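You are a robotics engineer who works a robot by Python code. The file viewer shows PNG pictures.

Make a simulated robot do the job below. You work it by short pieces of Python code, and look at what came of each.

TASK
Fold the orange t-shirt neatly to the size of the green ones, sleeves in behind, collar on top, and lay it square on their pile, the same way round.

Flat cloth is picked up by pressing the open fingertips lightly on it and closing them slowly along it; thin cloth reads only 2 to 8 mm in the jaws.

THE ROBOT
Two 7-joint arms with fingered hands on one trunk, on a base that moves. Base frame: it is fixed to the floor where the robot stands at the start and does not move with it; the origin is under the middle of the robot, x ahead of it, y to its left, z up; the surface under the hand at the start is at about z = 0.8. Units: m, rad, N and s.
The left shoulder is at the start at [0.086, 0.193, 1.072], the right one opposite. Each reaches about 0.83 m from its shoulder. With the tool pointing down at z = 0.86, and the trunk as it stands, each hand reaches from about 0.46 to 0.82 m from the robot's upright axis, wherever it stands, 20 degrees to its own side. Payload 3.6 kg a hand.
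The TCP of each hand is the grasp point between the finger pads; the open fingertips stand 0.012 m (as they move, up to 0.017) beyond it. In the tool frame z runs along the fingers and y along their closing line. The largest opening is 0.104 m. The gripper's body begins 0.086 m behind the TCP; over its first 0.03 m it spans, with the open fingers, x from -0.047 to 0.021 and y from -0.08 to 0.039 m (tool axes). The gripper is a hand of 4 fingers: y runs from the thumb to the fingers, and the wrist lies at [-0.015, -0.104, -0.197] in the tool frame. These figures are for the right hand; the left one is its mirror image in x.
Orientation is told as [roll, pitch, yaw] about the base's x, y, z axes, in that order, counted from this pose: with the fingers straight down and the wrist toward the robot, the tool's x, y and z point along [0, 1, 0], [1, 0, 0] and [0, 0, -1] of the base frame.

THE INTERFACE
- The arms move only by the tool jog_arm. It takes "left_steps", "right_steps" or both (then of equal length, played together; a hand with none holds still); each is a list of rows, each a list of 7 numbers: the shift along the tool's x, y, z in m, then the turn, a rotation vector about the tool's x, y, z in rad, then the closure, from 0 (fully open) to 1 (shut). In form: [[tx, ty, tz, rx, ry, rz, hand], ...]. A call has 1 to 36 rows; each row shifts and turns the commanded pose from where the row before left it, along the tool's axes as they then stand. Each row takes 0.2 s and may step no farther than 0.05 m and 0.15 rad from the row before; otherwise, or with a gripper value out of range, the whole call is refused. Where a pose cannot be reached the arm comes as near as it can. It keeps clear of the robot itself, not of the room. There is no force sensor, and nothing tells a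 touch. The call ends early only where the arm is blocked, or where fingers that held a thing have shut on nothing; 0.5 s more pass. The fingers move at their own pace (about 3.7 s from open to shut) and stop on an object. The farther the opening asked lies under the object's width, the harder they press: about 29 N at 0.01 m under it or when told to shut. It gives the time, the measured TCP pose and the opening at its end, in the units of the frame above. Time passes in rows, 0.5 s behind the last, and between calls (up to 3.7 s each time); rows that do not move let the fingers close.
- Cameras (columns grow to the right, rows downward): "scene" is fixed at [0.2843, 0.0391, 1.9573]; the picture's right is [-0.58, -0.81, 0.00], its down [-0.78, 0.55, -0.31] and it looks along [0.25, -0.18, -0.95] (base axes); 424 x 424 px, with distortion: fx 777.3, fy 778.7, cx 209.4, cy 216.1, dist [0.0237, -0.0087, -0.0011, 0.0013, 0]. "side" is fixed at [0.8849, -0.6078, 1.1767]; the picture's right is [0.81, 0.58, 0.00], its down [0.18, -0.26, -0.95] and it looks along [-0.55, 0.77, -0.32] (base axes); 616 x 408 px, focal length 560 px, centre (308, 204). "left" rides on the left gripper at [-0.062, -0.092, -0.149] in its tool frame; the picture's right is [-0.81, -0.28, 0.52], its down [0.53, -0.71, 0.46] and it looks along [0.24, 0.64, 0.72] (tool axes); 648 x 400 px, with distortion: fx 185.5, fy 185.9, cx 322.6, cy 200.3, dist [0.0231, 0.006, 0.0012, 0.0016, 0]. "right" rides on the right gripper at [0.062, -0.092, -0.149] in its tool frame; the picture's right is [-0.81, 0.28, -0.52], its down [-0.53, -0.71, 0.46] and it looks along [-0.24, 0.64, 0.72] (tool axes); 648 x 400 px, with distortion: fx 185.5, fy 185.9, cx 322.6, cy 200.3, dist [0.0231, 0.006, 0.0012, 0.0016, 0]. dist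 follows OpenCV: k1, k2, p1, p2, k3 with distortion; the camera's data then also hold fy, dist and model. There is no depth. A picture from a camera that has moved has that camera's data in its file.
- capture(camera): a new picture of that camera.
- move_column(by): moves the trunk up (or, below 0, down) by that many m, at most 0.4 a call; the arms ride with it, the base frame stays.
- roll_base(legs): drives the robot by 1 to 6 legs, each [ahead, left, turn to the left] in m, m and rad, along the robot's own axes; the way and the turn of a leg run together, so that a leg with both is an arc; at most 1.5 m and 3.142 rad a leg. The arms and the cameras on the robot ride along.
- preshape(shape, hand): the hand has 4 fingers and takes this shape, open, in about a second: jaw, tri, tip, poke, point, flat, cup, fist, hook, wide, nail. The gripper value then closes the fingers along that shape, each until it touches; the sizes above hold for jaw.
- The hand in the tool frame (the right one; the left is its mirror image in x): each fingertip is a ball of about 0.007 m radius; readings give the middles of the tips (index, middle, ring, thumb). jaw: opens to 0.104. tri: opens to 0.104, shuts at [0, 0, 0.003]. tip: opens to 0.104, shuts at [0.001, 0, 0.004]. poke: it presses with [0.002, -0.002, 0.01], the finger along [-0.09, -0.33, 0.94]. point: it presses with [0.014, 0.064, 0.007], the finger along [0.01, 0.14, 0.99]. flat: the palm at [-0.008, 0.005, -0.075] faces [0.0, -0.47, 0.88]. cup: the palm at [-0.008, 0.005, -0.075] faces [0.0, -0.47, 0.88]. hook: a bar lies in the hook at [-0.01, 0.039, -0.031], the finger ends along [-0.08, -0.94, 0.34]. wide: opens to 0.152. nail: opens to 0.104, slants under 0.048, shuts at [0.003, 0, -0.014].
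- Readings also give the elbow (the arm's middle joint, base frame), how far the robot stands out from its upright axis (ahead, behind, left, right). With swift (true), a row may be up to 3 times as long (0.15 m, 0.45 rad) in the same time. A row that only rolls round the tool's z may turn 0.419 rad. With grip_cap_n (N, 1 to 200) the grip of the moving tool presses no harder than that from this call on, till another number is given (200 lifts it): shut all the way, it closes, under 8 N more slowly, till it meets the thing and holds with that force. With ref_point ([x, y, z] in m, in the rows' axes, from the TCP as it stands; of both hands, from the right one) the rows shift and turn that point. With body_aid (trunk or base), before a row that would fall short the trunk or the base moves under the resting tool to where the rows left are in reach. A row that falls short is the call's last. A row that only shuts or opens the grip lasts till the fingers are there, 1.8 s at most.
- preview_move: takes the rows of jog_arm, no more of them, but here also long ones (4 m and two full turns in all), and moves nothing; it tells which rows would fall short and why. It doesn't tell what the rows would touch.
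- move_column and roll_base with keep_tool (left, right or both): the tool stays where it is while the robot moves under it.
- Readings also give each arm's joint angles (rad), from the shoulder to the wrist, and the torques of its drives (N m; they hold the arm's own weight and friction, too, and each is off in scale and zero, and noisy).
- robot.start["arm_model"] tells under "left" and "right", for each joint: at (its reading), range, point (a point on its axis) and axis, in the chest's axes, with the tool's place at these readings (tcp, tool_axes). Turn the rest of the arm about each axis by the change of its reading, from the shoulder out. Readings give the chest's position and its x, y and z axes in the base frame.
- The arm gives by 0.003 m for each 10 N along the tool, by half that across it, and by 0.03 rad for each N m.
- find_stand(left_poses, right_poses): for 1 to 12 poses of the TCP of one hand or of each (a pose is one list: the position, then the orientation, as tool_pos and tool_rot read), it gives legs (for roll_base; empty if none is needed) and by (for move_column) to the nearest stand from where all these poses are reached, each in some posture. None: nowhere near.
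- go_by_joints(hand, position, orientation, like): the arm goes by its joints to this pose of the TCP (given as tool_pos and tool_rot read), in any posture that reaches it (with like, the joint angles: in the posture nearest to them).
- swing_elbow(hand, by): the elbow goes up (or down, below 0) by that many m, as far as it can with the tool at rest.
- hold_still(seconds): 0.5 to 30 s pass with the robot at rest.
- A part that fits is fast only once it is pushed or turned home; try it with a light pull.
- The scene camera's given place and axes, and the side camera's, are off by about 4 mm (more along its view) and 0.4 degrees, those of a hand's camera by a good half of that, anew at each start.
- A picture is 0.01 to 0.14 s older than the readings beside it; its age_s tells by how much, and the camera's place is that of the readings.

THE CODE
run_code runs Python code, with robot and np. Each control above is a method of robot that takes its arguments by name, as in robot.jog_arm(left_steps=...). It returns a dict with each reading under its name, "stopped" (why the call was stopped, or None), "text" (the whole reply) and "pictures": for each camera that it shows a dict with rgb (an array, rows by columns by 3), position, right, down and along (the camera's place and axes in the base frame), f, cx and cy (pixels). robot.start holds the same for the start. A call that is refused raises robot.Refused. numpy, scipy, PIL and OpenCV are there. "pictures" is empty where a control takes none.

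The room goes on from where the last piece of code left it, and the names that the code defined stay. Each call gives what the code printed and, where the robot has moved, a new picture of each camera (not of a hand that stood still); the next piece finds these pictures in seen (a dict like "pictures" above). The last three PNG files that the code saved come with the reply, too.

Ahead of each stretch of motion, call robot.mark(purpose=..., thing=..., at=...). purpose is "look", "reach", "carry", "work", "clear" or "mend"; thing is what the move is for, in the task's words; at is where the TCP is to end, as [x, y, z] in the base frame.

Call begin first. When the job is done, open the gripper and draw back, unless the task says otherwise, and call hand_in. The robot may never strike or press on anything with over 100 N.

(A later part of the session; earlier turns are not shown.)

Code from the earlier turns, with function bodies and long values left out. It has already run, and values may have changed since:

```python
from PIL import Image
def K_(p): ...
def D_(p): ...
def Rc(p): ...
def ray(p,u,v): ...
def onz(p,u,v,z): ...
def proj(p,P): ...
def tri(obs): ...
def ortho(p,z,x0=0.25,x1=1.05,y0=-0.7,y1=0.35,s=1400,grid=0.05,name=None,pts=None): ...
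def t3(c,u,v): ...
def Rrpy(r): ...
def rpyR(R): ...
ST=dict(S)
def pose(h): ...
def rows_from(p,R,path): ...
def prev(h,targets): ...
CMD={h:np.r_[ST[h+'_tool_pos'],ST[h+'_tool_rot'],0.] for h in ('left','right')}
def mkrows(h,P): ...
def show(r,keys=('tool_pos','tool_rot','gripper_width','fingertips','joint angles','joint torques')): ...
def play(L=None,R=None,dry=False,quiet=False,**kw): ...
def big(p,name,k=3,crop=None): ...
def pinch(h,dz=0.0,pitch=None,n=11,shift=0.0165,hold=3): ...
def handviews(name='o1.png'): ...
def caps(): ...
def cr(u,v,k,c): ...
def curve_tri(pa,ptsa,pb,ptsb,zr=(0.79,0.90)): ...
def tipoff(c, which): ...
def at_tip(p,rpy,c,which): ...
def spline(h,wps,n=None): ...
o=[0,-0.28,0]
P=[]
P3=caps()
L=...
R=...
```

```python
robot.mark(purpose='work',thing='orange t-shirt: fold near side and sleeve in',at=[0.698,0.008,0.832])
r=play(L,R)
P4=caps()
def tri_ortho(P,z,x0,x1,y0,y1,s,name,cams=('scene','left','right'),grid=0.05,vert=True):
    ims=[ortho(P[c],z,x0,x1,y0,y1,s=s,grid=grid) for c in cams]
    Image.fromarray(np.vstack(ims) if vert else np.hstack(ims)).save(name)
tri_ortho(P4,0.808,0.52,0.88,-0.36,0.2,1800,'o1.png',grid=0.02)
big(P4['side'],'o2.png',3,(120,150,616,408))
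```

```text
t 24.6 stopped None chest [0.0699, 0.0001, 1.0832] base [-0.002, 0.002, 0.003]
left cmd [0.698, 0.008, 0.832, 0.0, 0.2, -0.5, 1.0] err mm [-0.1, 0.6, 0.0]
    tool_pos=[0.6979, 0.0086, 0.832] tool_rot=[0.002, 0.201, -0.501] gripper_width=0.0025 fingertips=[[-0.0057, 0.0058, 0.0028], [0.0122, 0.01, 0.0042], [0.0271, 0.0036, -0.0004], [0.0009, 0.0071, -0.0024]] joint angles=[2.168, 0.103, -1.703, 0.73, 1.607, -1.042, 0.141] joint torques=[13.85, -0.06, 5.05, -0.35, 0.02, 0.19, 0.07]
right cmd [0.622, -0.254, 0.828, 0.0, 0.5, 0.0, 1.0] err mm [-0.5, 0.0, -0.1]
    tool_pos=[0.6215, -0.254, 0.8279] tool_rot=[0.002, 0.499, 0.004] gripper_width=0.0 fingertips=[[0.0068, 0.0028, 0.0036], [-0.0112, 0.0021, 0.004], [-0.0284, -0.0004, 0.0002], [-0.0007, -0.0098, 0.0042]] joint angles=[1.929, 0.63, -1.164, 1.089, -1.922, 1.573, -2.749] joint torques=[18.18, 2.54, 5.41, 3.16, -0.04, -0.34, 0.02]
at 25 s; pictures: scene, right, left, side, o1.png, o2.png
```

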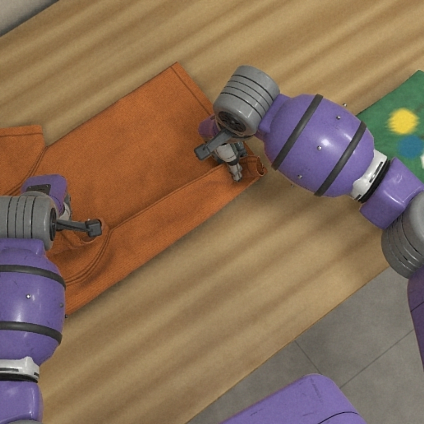

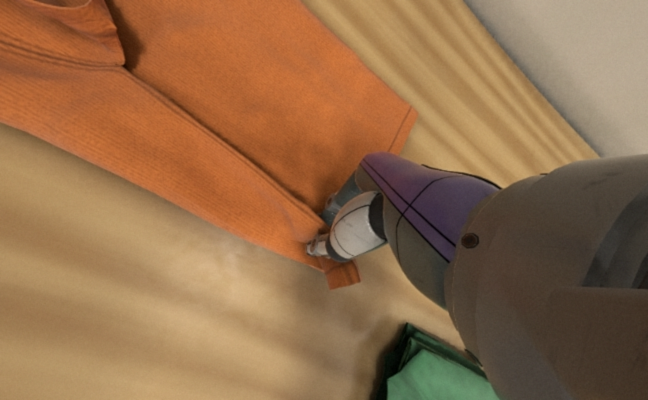

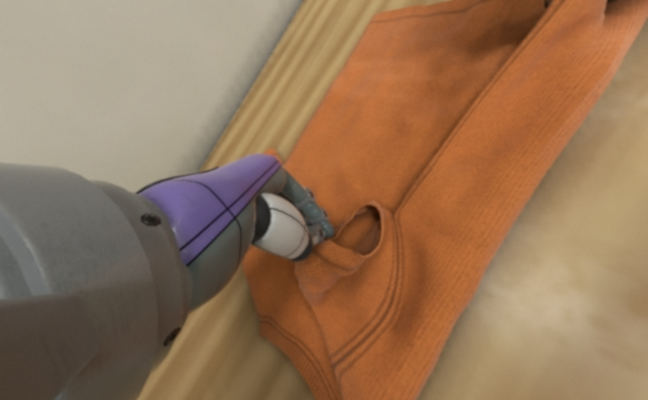

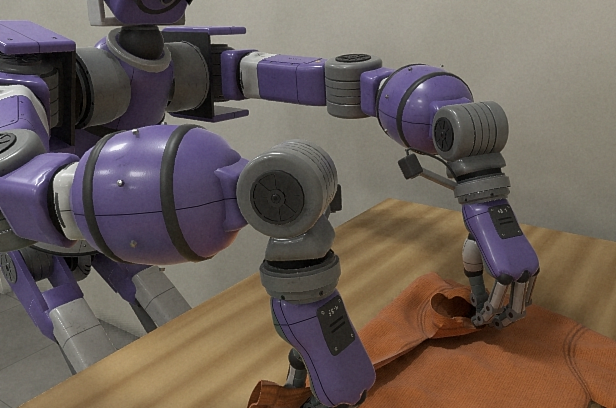

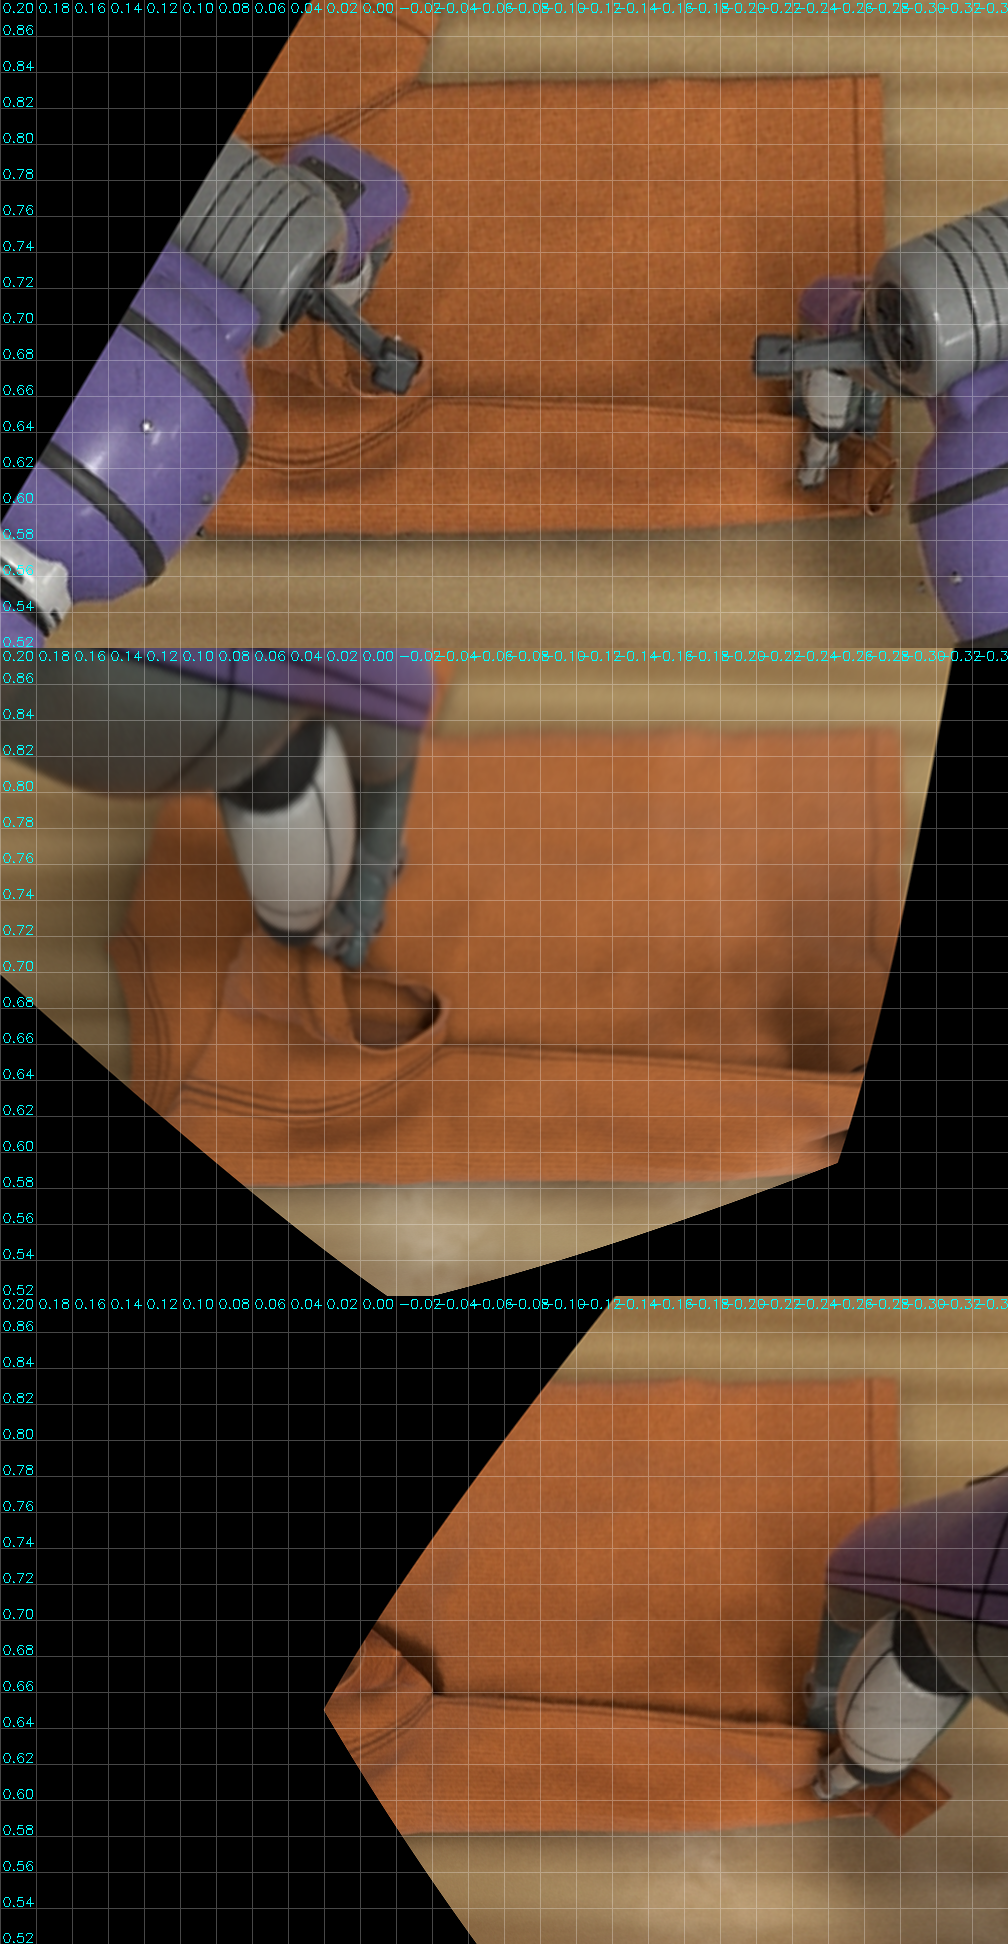

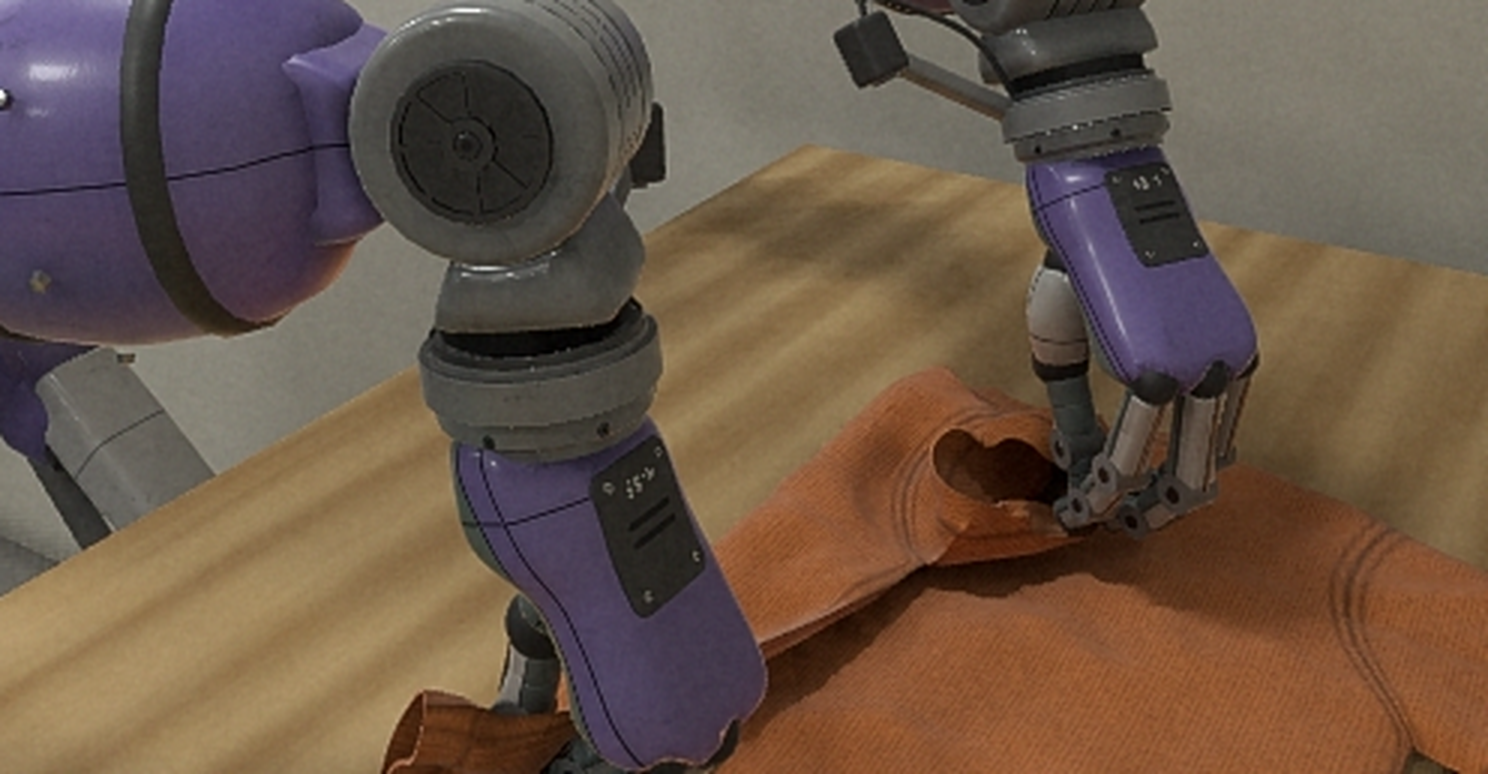

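```python
big(P4['right'],'o1.png',8,(250,170,410,310));big(P4['scene'],'o2.png',10,(180,110,290,210));big(P4['left'],'o3.png',5,(230,140,480,400))
```

```text
at 25 s; pictures: o1.png, o2.png, o3.png
```

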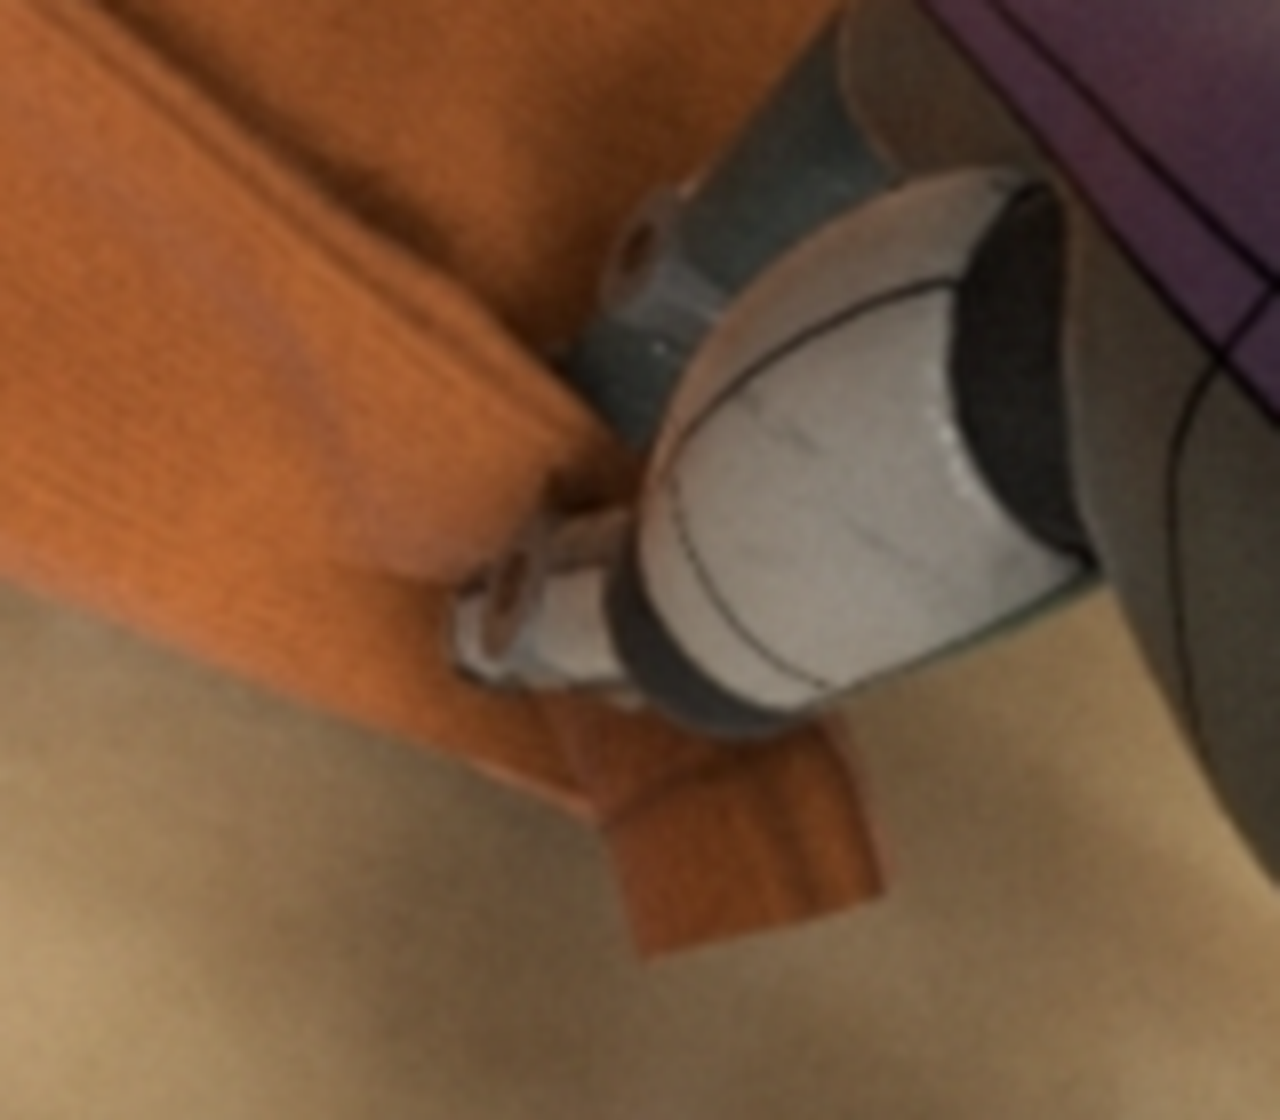

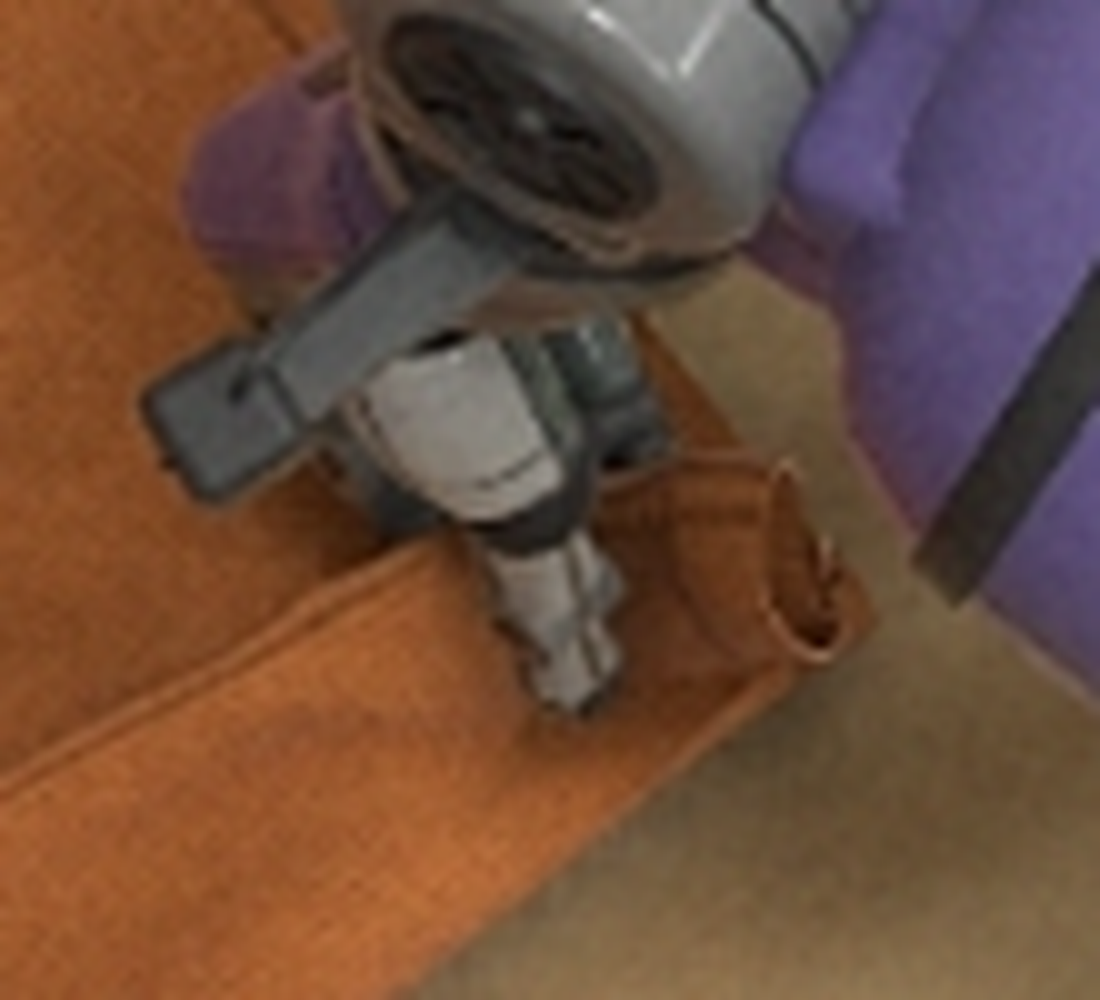

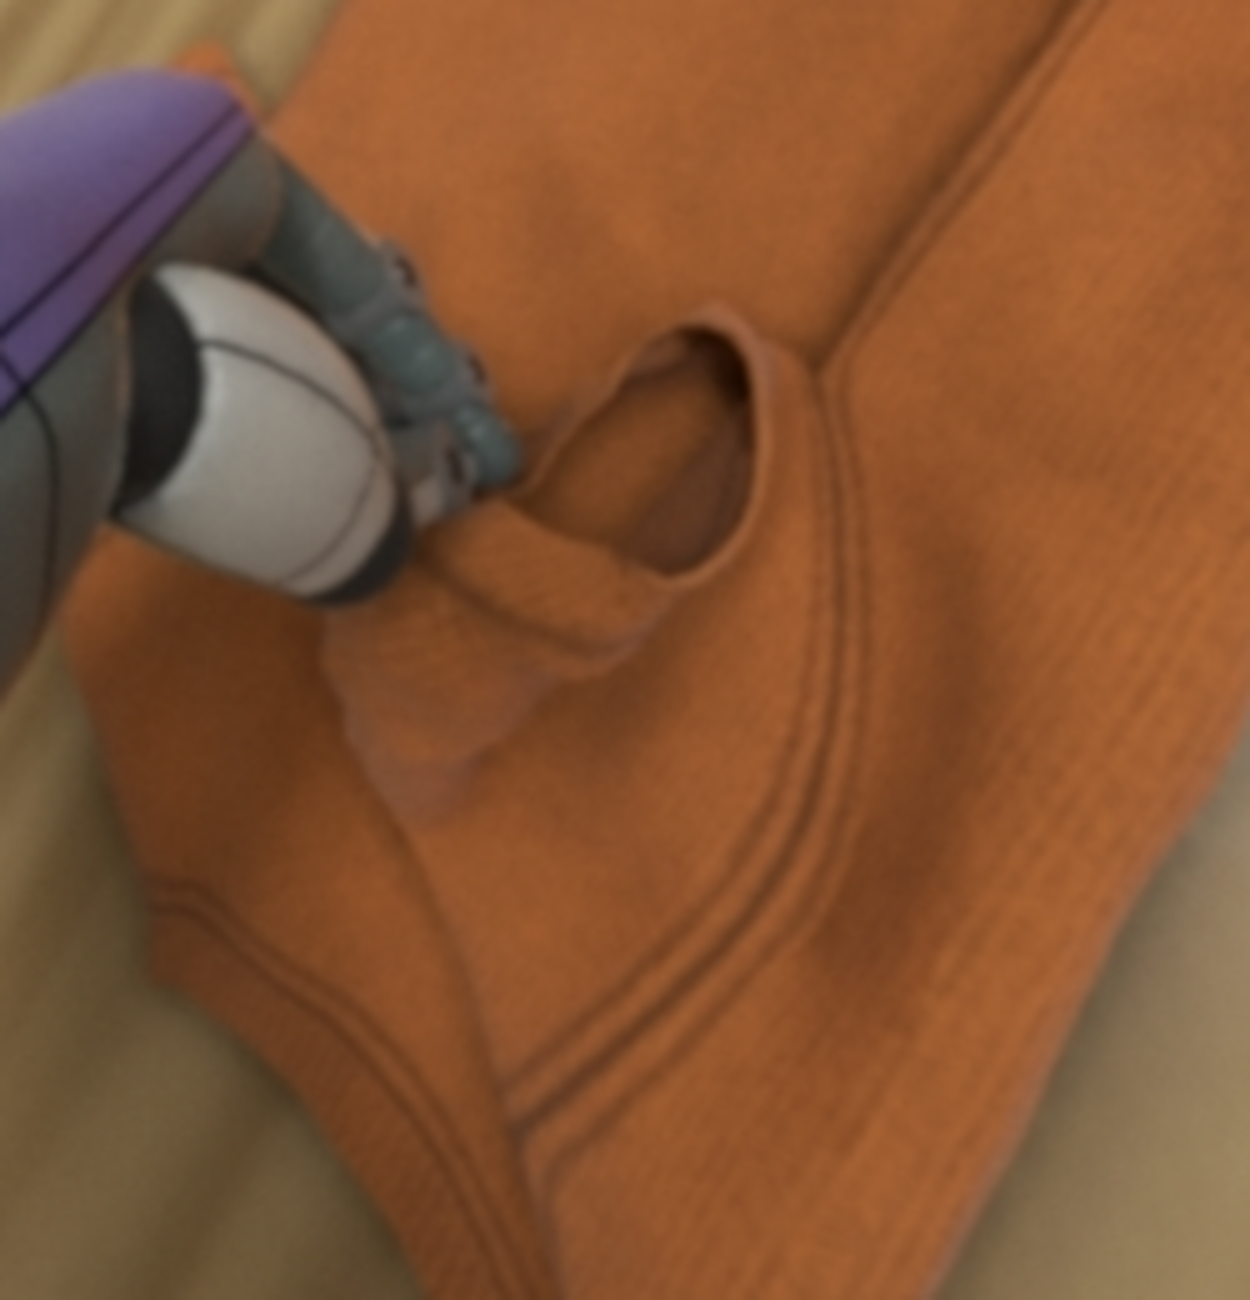

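```python
L=spline('left',[(8,[0.727,-0.008,0.834,0,0.0,-0.5,0.6])])
R=spline('right',[(8,at_tip([0.618,-0.256,0.822],[0,0.0,0],0.6,'thumb'))])
for q in R: print(np.round(q[:3]+Rrpy(q[3:6])@tipoff(q[6],'thumb'),4),np.round(q[:3]+Rrpy(q[3:6])@tipoff(q[6],'f'),4))
robot.mark(purpose='clear',thing='orange t-shirt: near flap',at=[0.727,-0.008,0.834])
r=play(L,R)
P4=caps()
big(P4['right'],'o1.png',5,(150,100,430,330));big(P4['side'],'o2.png',3,(120,150,616,408));big(P4['left'],'o3.png',4,(230,60,600,400))
```

```text
[ 0.6128 -0.2541  0.8301] [ 0.6302 -0.2541  0.8197]
[ 0.6131 -0.2543  0.8302] [ 0.6357 -0.2543  0.8186]
[ 0.6144 -0.2546  0.8295] [ 0.6428 -0.2546  0.8181]
[ 0.6161 -0.255   0.8282] [ 0.6505 -0.255   0.818 ]
[ 0.6179 -0.2554  0.8263] [ 0.6582 -0.2554  0.8186]
[ 0.6193 -0.2557  0.8243] [ 0.6652 -0.2557  0.8194]
[ 0.6195 -0.2559  0.8227] [ 0.6709 -0.2559  0.8203]
[ 0.618 -0.256  0.822] [ 0.6746 -0.256   0.8207]
t 26.8 stopped None chest [0.0699, 0.0001, 1.0832] base [-0.002, 0.002, 0.003]
left cmd [0.727, -0.008, 0.834, 0.0, 0.0, -0.5, 0.6] err mm [-0.3, 0.1, -0.2]
    tool_pos=[0.7267, -0.0079, 0.8338] tool_rot=[-0.002, 0.002, -0.504] gripper_width=0.0406 fingertips=[[-0.0056, 0.0277, 0.0045], [0.0111, 0.0276, 0.0037], [0.0274, 0.028, -0.0002], [-0.0004, -0.0295, 0.0034]] joint angles=[2.142, 0.145, -1.693, 0.81, 1.511, -0.829, 0.215] joint torques=[13.75, -0.01, 5.07, -0.01, -0.11, 0.41, 0.09]
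right cmd [0.6463, -0.256, 0.8247, 0.0, 0.0, 0.0, 0.6] err mm [-0.2, -0.4, -0.3]
    tool_pos=[0.6461, -0.2564, 0.8244] tool_rot=[0.003, 0.0, -0.002] gripper_width=0.0409 fingertips=[[0.0056, 0.028, 0.0038], [-0.011, 0.0282, 0.0037], [-0.0277, 0.028, -0.0001], [0.0005, -0.0282, 0.0033]] joint angles=[1.756, 0.881, -1.129, 1.576, -2.22, 1.164, -2.457] joint torques=[15.38, 4.15, 7.23, 3.13, -0.19, -0.84, -0.09]
at 27 s; pictures: scene, right, left, side, o1.png, o2.png, o3.png
```

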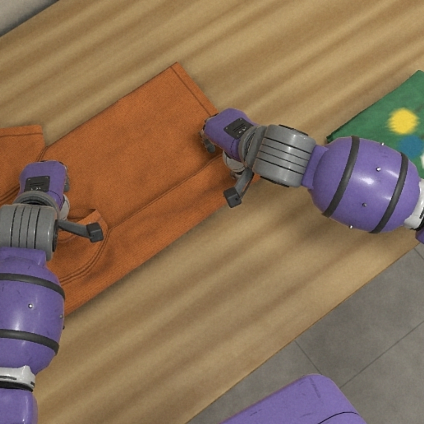

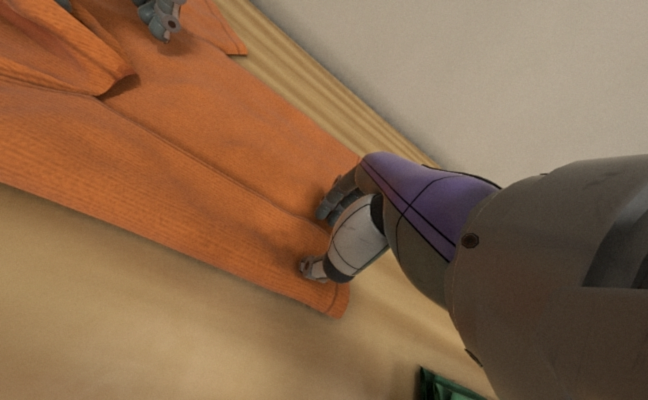

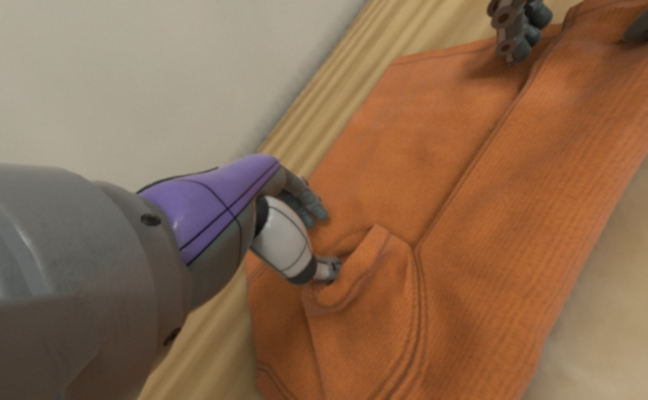

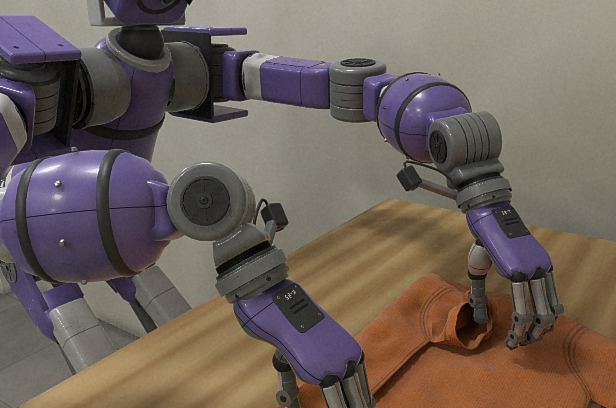

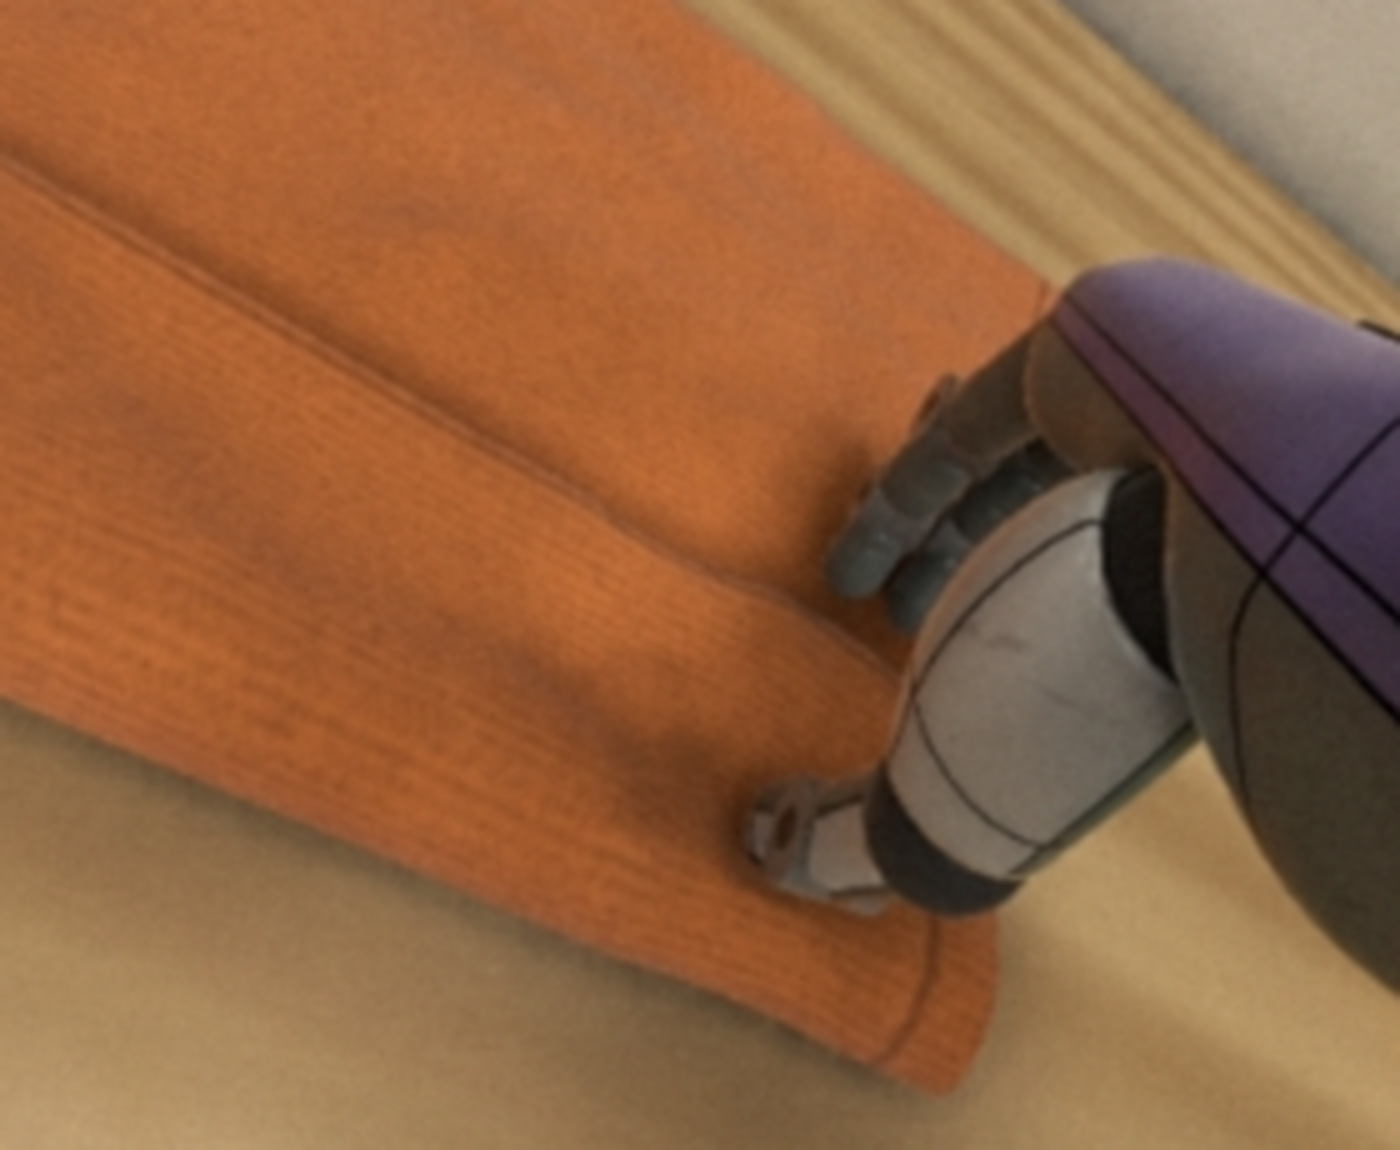

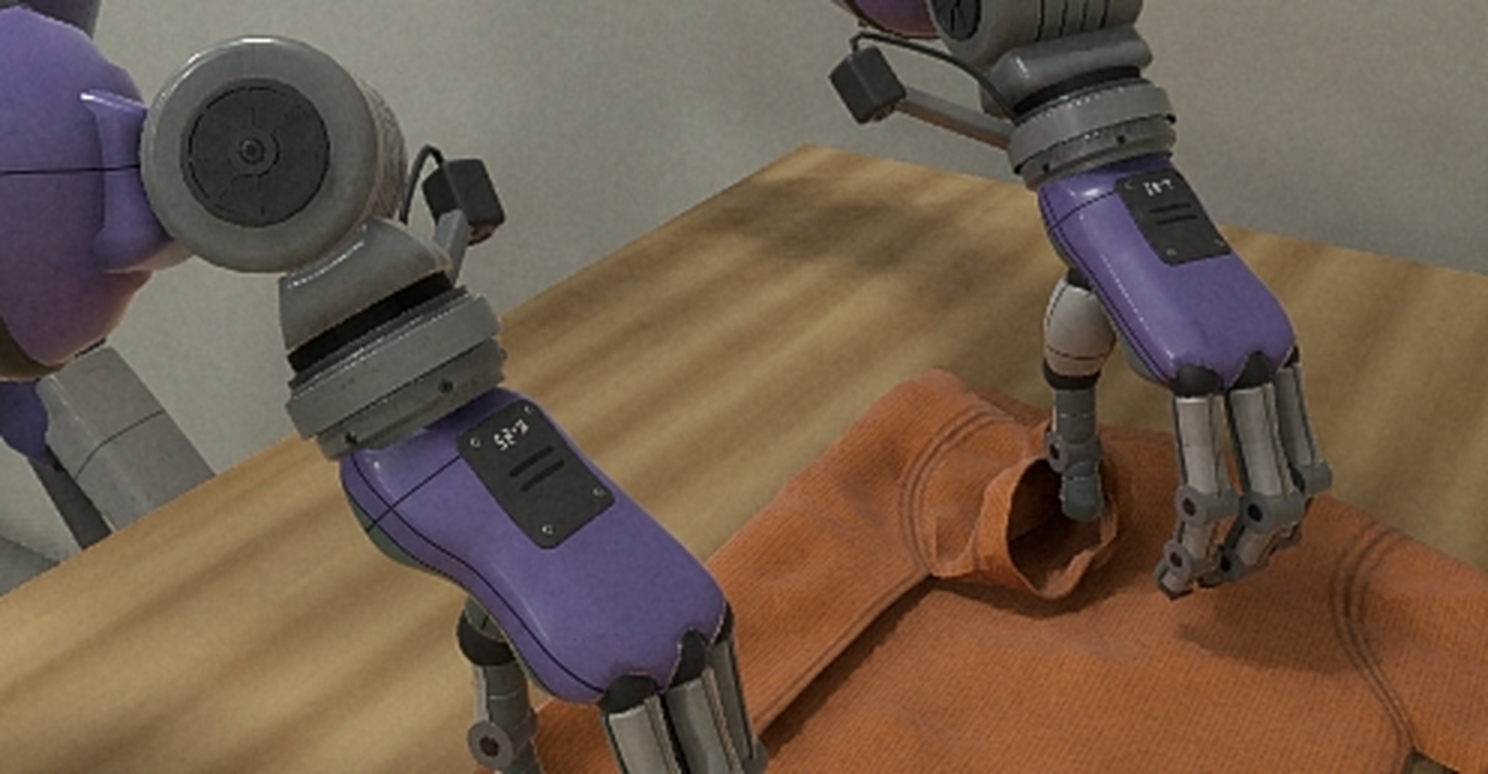

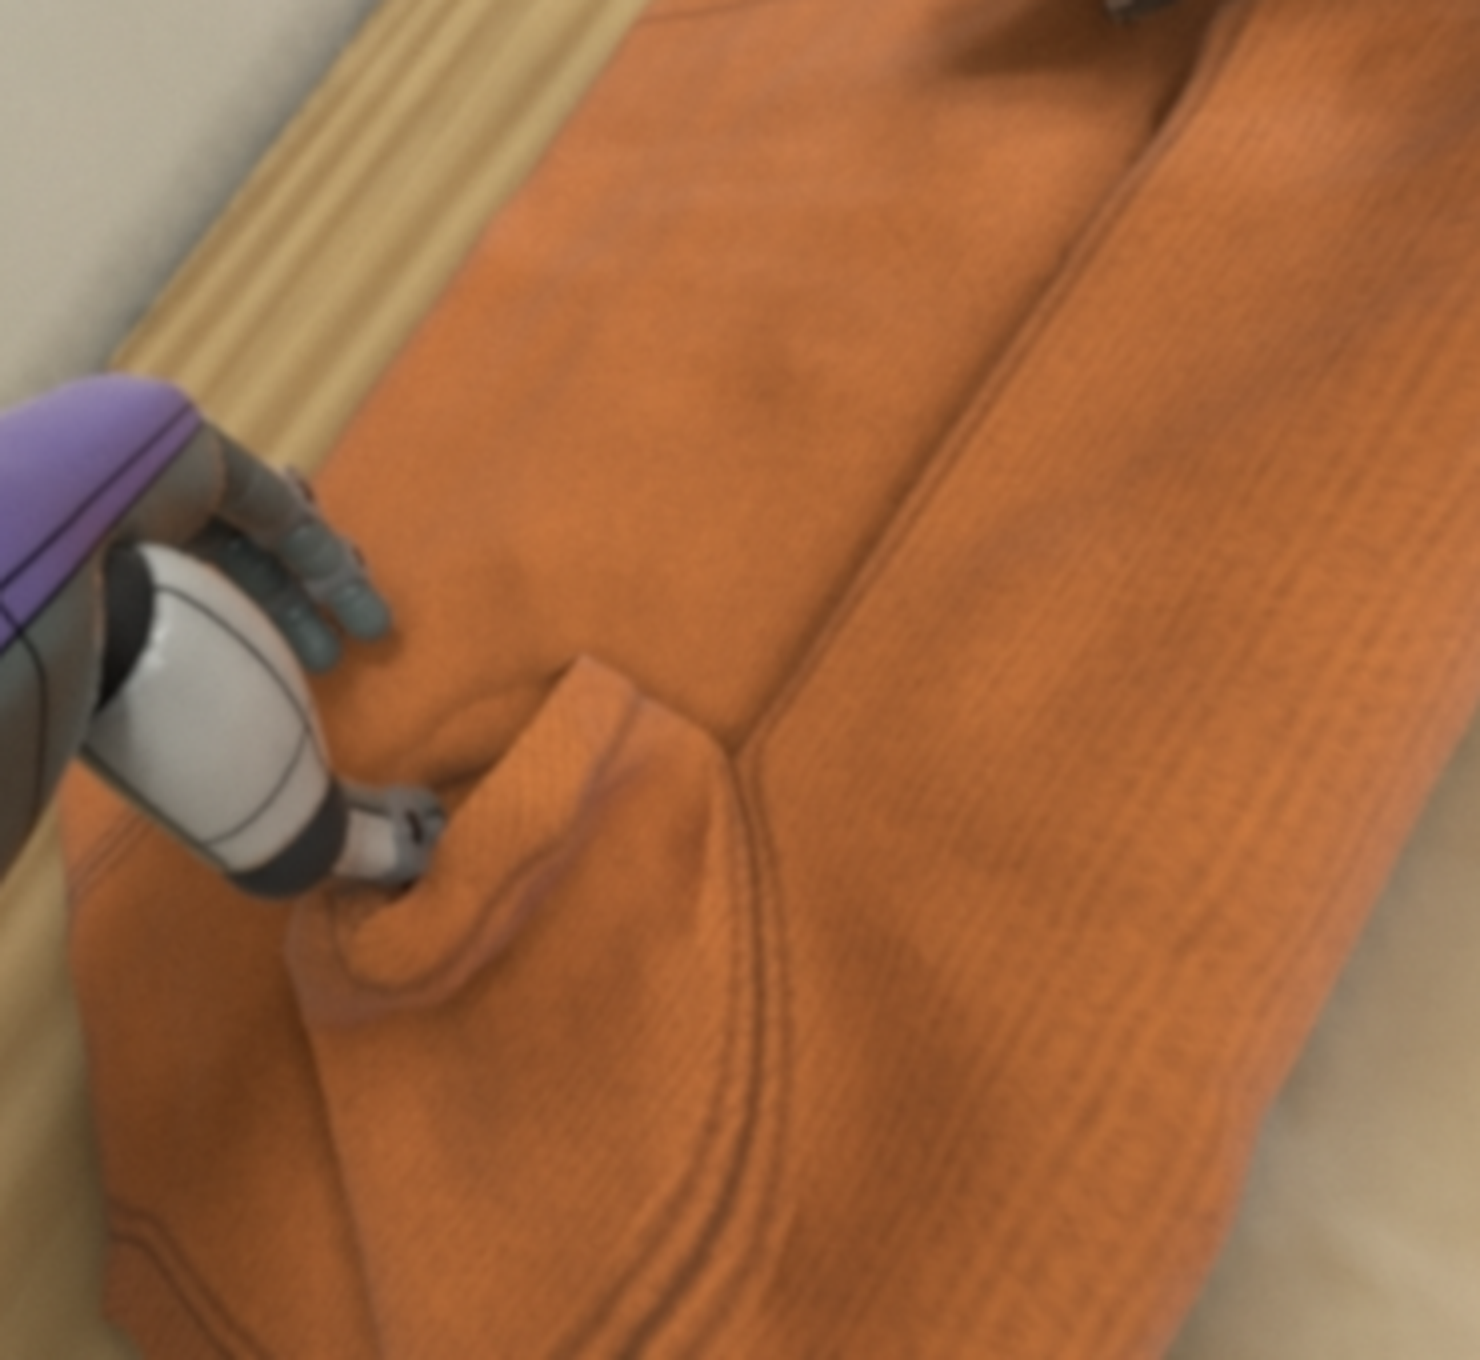

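```python
L=spline('left',[(4,at_tip([0.727,-0.008,0.833],[0,-0.2,-0.52],0.6,'thumb')),(9,[0.74,-0.012,0.885,0,-0.1,-0.55,0.5])])
R=spline('right',[(4,[0.649,-0.256,0.85,0,0,0,0.58]),(9,[0.647,-0.26,0.885,0,0.0,0,0.55])])
play(L,R,dry=True)
r=play(L,R)
P5=caps()
tri_ortho(P5,0.806,0.54,0.98,-0.36,0.2,1500,'o1.png',grid=0.05)
big(P5['side'],'o2.png',3,(120,150,616,408))
```

```text
left_steps 9 max step 0.0129 0.069
right_steps 9 max step 0.0093 0.0
every row is in reach
left fingertips at the last pose, as now bent (base frame): [[0.761, -0.032, 0.884], [0.77, -0.017, 0.884], [0.778, -0.004, 0.888], [0.715, 0.003, 0.879]]
right fingertips at the last pose, as now bent (base frame): [[0.675, -0.254, 0.88], [0.675, -0.271, 0.88], [0.675, -0.288, 0.884], [0.618, -0.26, 0.882]]
t 28.9 stopped None chest [0.0701, -0.0001, 1.0819] base [-0.002, 0.002, 0.003]
left cmd [0.74, -0.012, 0.885, 0.0, -0.1, -0.55, 0.5] err mm [0.0, -0.1, 0.0]
    tool_pos=[0.74, -0.0121, 0.885] tool_rot=[0.002, -0.099, -0.55] gripper_width=0.0508 fingertips=[[-0.0061, 0.0331, 0.0045], [0.0104, 0.0332, 0.0039], [0.0277, 0.0333, 0.0004], [-0.0007, -0.0337, 0.0032]] joint angles=[2.21, 0.182, -1.67, 0.855, 1.546, -0.791, 0.169] joint torques=[14.27, -0.46, 5.68, -0.57, -0.06, 0.38, 0.02]
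right cmd [0.647, -0.26, 0.885, 0.0, 0.0, 0.0, 0.55] err mm [-0.2, -0.9, -0.1]
    tool_pos=[0.6468, -0.2609, 0.8849] tool_rot=[0.003, 0.0, -0.002] gripper_width=0.0462 fingertips=[[0.0063, 0.0313, 0.0042], [-0.0112, 0.0305, 0.0038], [-0.0279, 0.0305, 0.0001], [0.0006, -0.0311, 0.0035]] joint angles=[1.866, 0.887, -1.089, 1.583, -2.138, 1.283, -2.505] joint torques=[15.95, 2.28, 6.75, 2.14, -0.18, -0.66, -0.06]
at 29 s; pictures: scene, right, left, side, o1.png, o2.png
```

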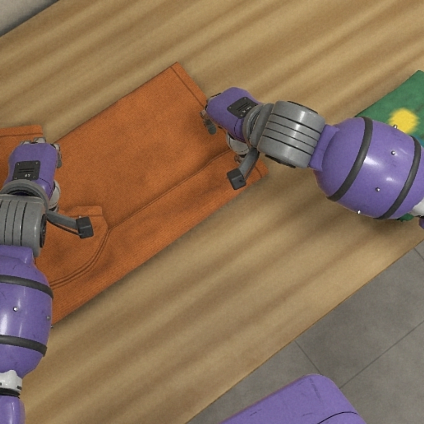

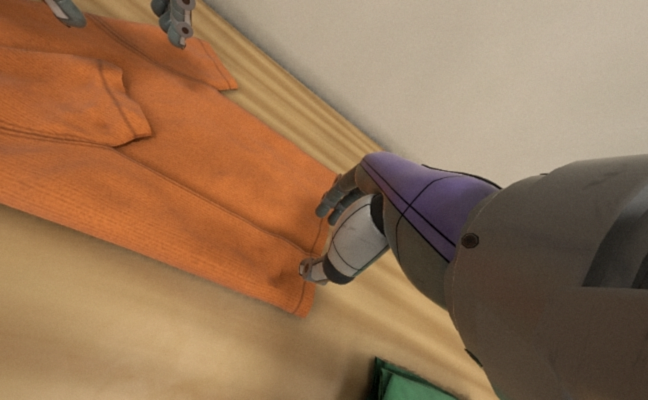

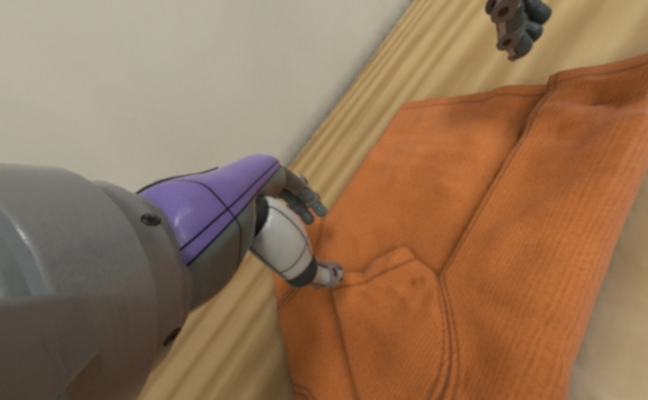

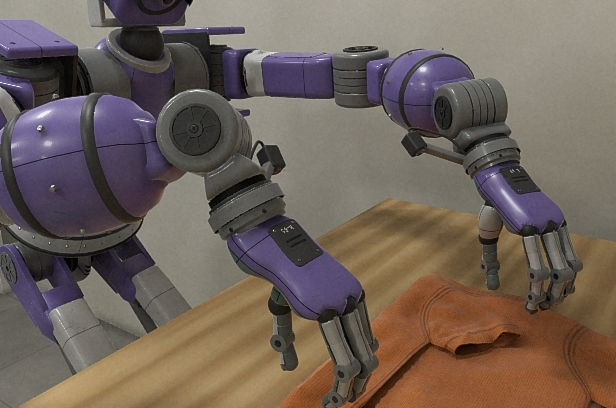

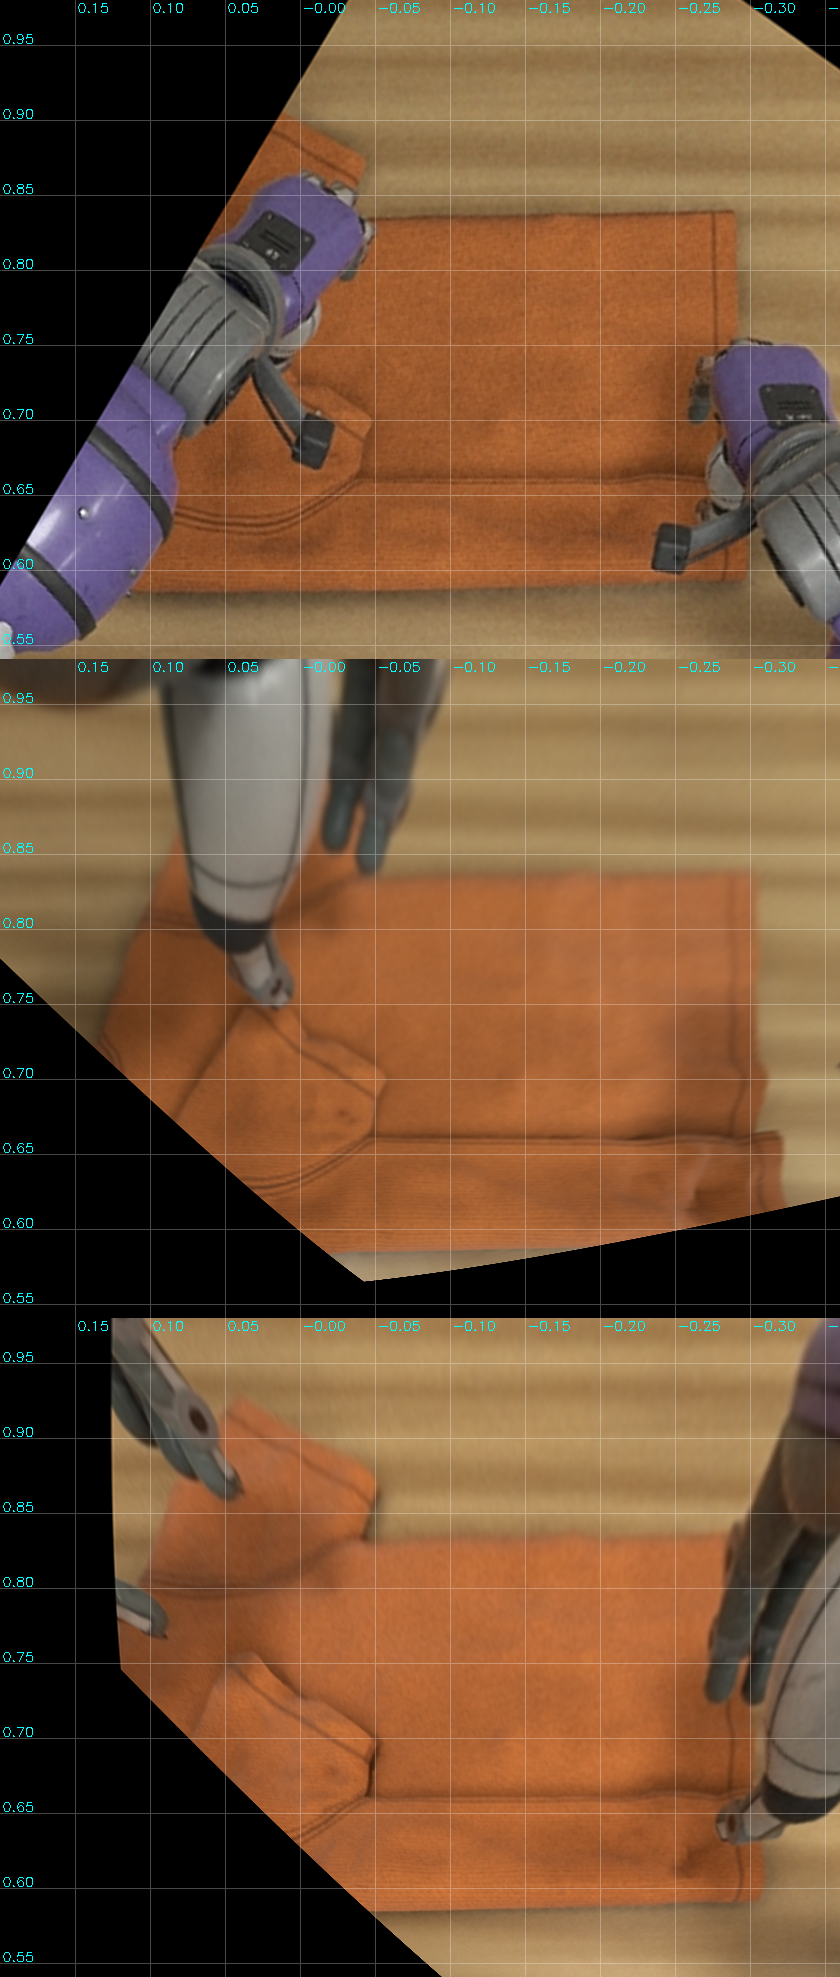

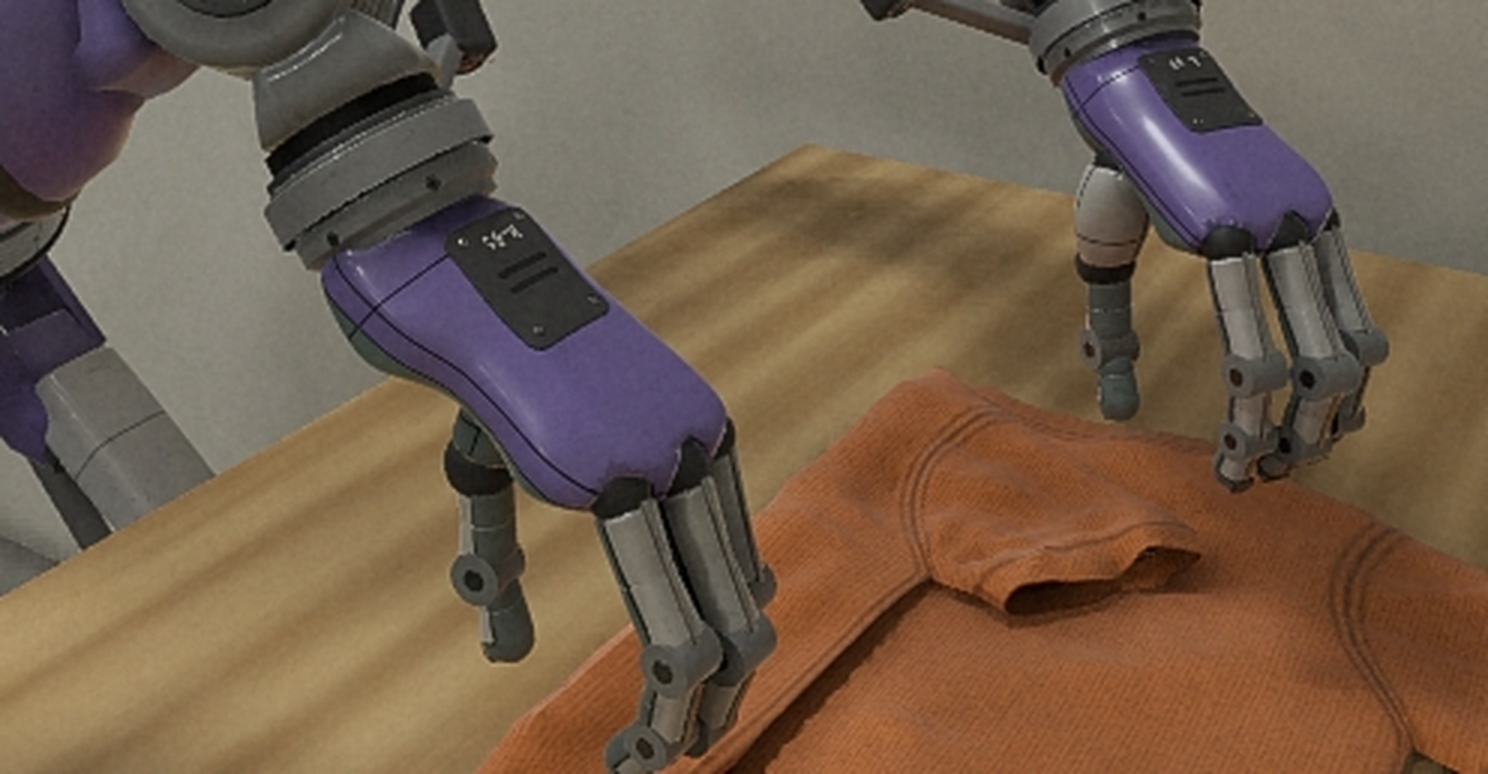

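```python
robot.mark(purpose='reach',thing='orange t-shirt: far sleeve and far hem corner',at=[0.885,0.015,0.815])
r=robot.roll_base(legs=[[0.17,-0.06,0.0]]); ST.update(r)
def sync():
    for h in CMD: CMD[h][:6]=np.r_[ST[h+'_tool_pos'],ST[h+'_tool_rot']]
sync(); show(r)
P5=caps()
tri_ortho(P5,0.804,0.70,0.98,-0.36,0.2,2200,'o1.png',grid=0.02)
```

```text
t 30.9 stopped None chest [0.2384, -0.0602, 1.0819] base [0.1649, -0.0632, 0.005]
left cmd [0.908, -0.071, 0.8849, 0.002, -0.1, -0.548, 0.5] err mm [0.0, 0.0, 0.0]
    tool_pos=[0.908, -0.071, 0.8849] tool_rot=[0.002, -0.1, -0.548] gripper_width=0.0512 fingertips=[[-0.0061, 0.0331, 0.0045], [0.0104, 0.0332, 0.0039], [0.0277, 0.0333, 0.0004], [-0.0007, -0.0337, 0.0032]] joint angles=[2.21, 0.185, -1.672, 0.86, 1.545, -0.789, 0.173] joint torques=[13.62, -0.14, 5.45, -0.07, -0.12, 0.47, 0.09]
right cmd [0.8155, -0.3201, 0.8848, 0.003, 0.0, 0.0, 0.55] err mm [0.0, 0.0, 0.0]
    tool_pos=[0.8155, -0.3201, 0.8848] tool_rot=[0.003, 0.0, 0.0] gripper_width=0.0462 fingertips=[[0.0063, 0.0313, 0.0042], [-0.0112, 0.0305, 0.0038], [-0.0279, 0.0305, 0.0001], [0.0006, -0.0311, 0.0035]] joint angles=[1.864, 0.887, -1.089, 1.583, -2.138, 1.283, -2.505] joint torques=[15.94, 3.4, 6.5, 2.41, -0.29, -0.71, 0.03]
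at 31 s; pictures: scene, right, left, side, o1.png
```

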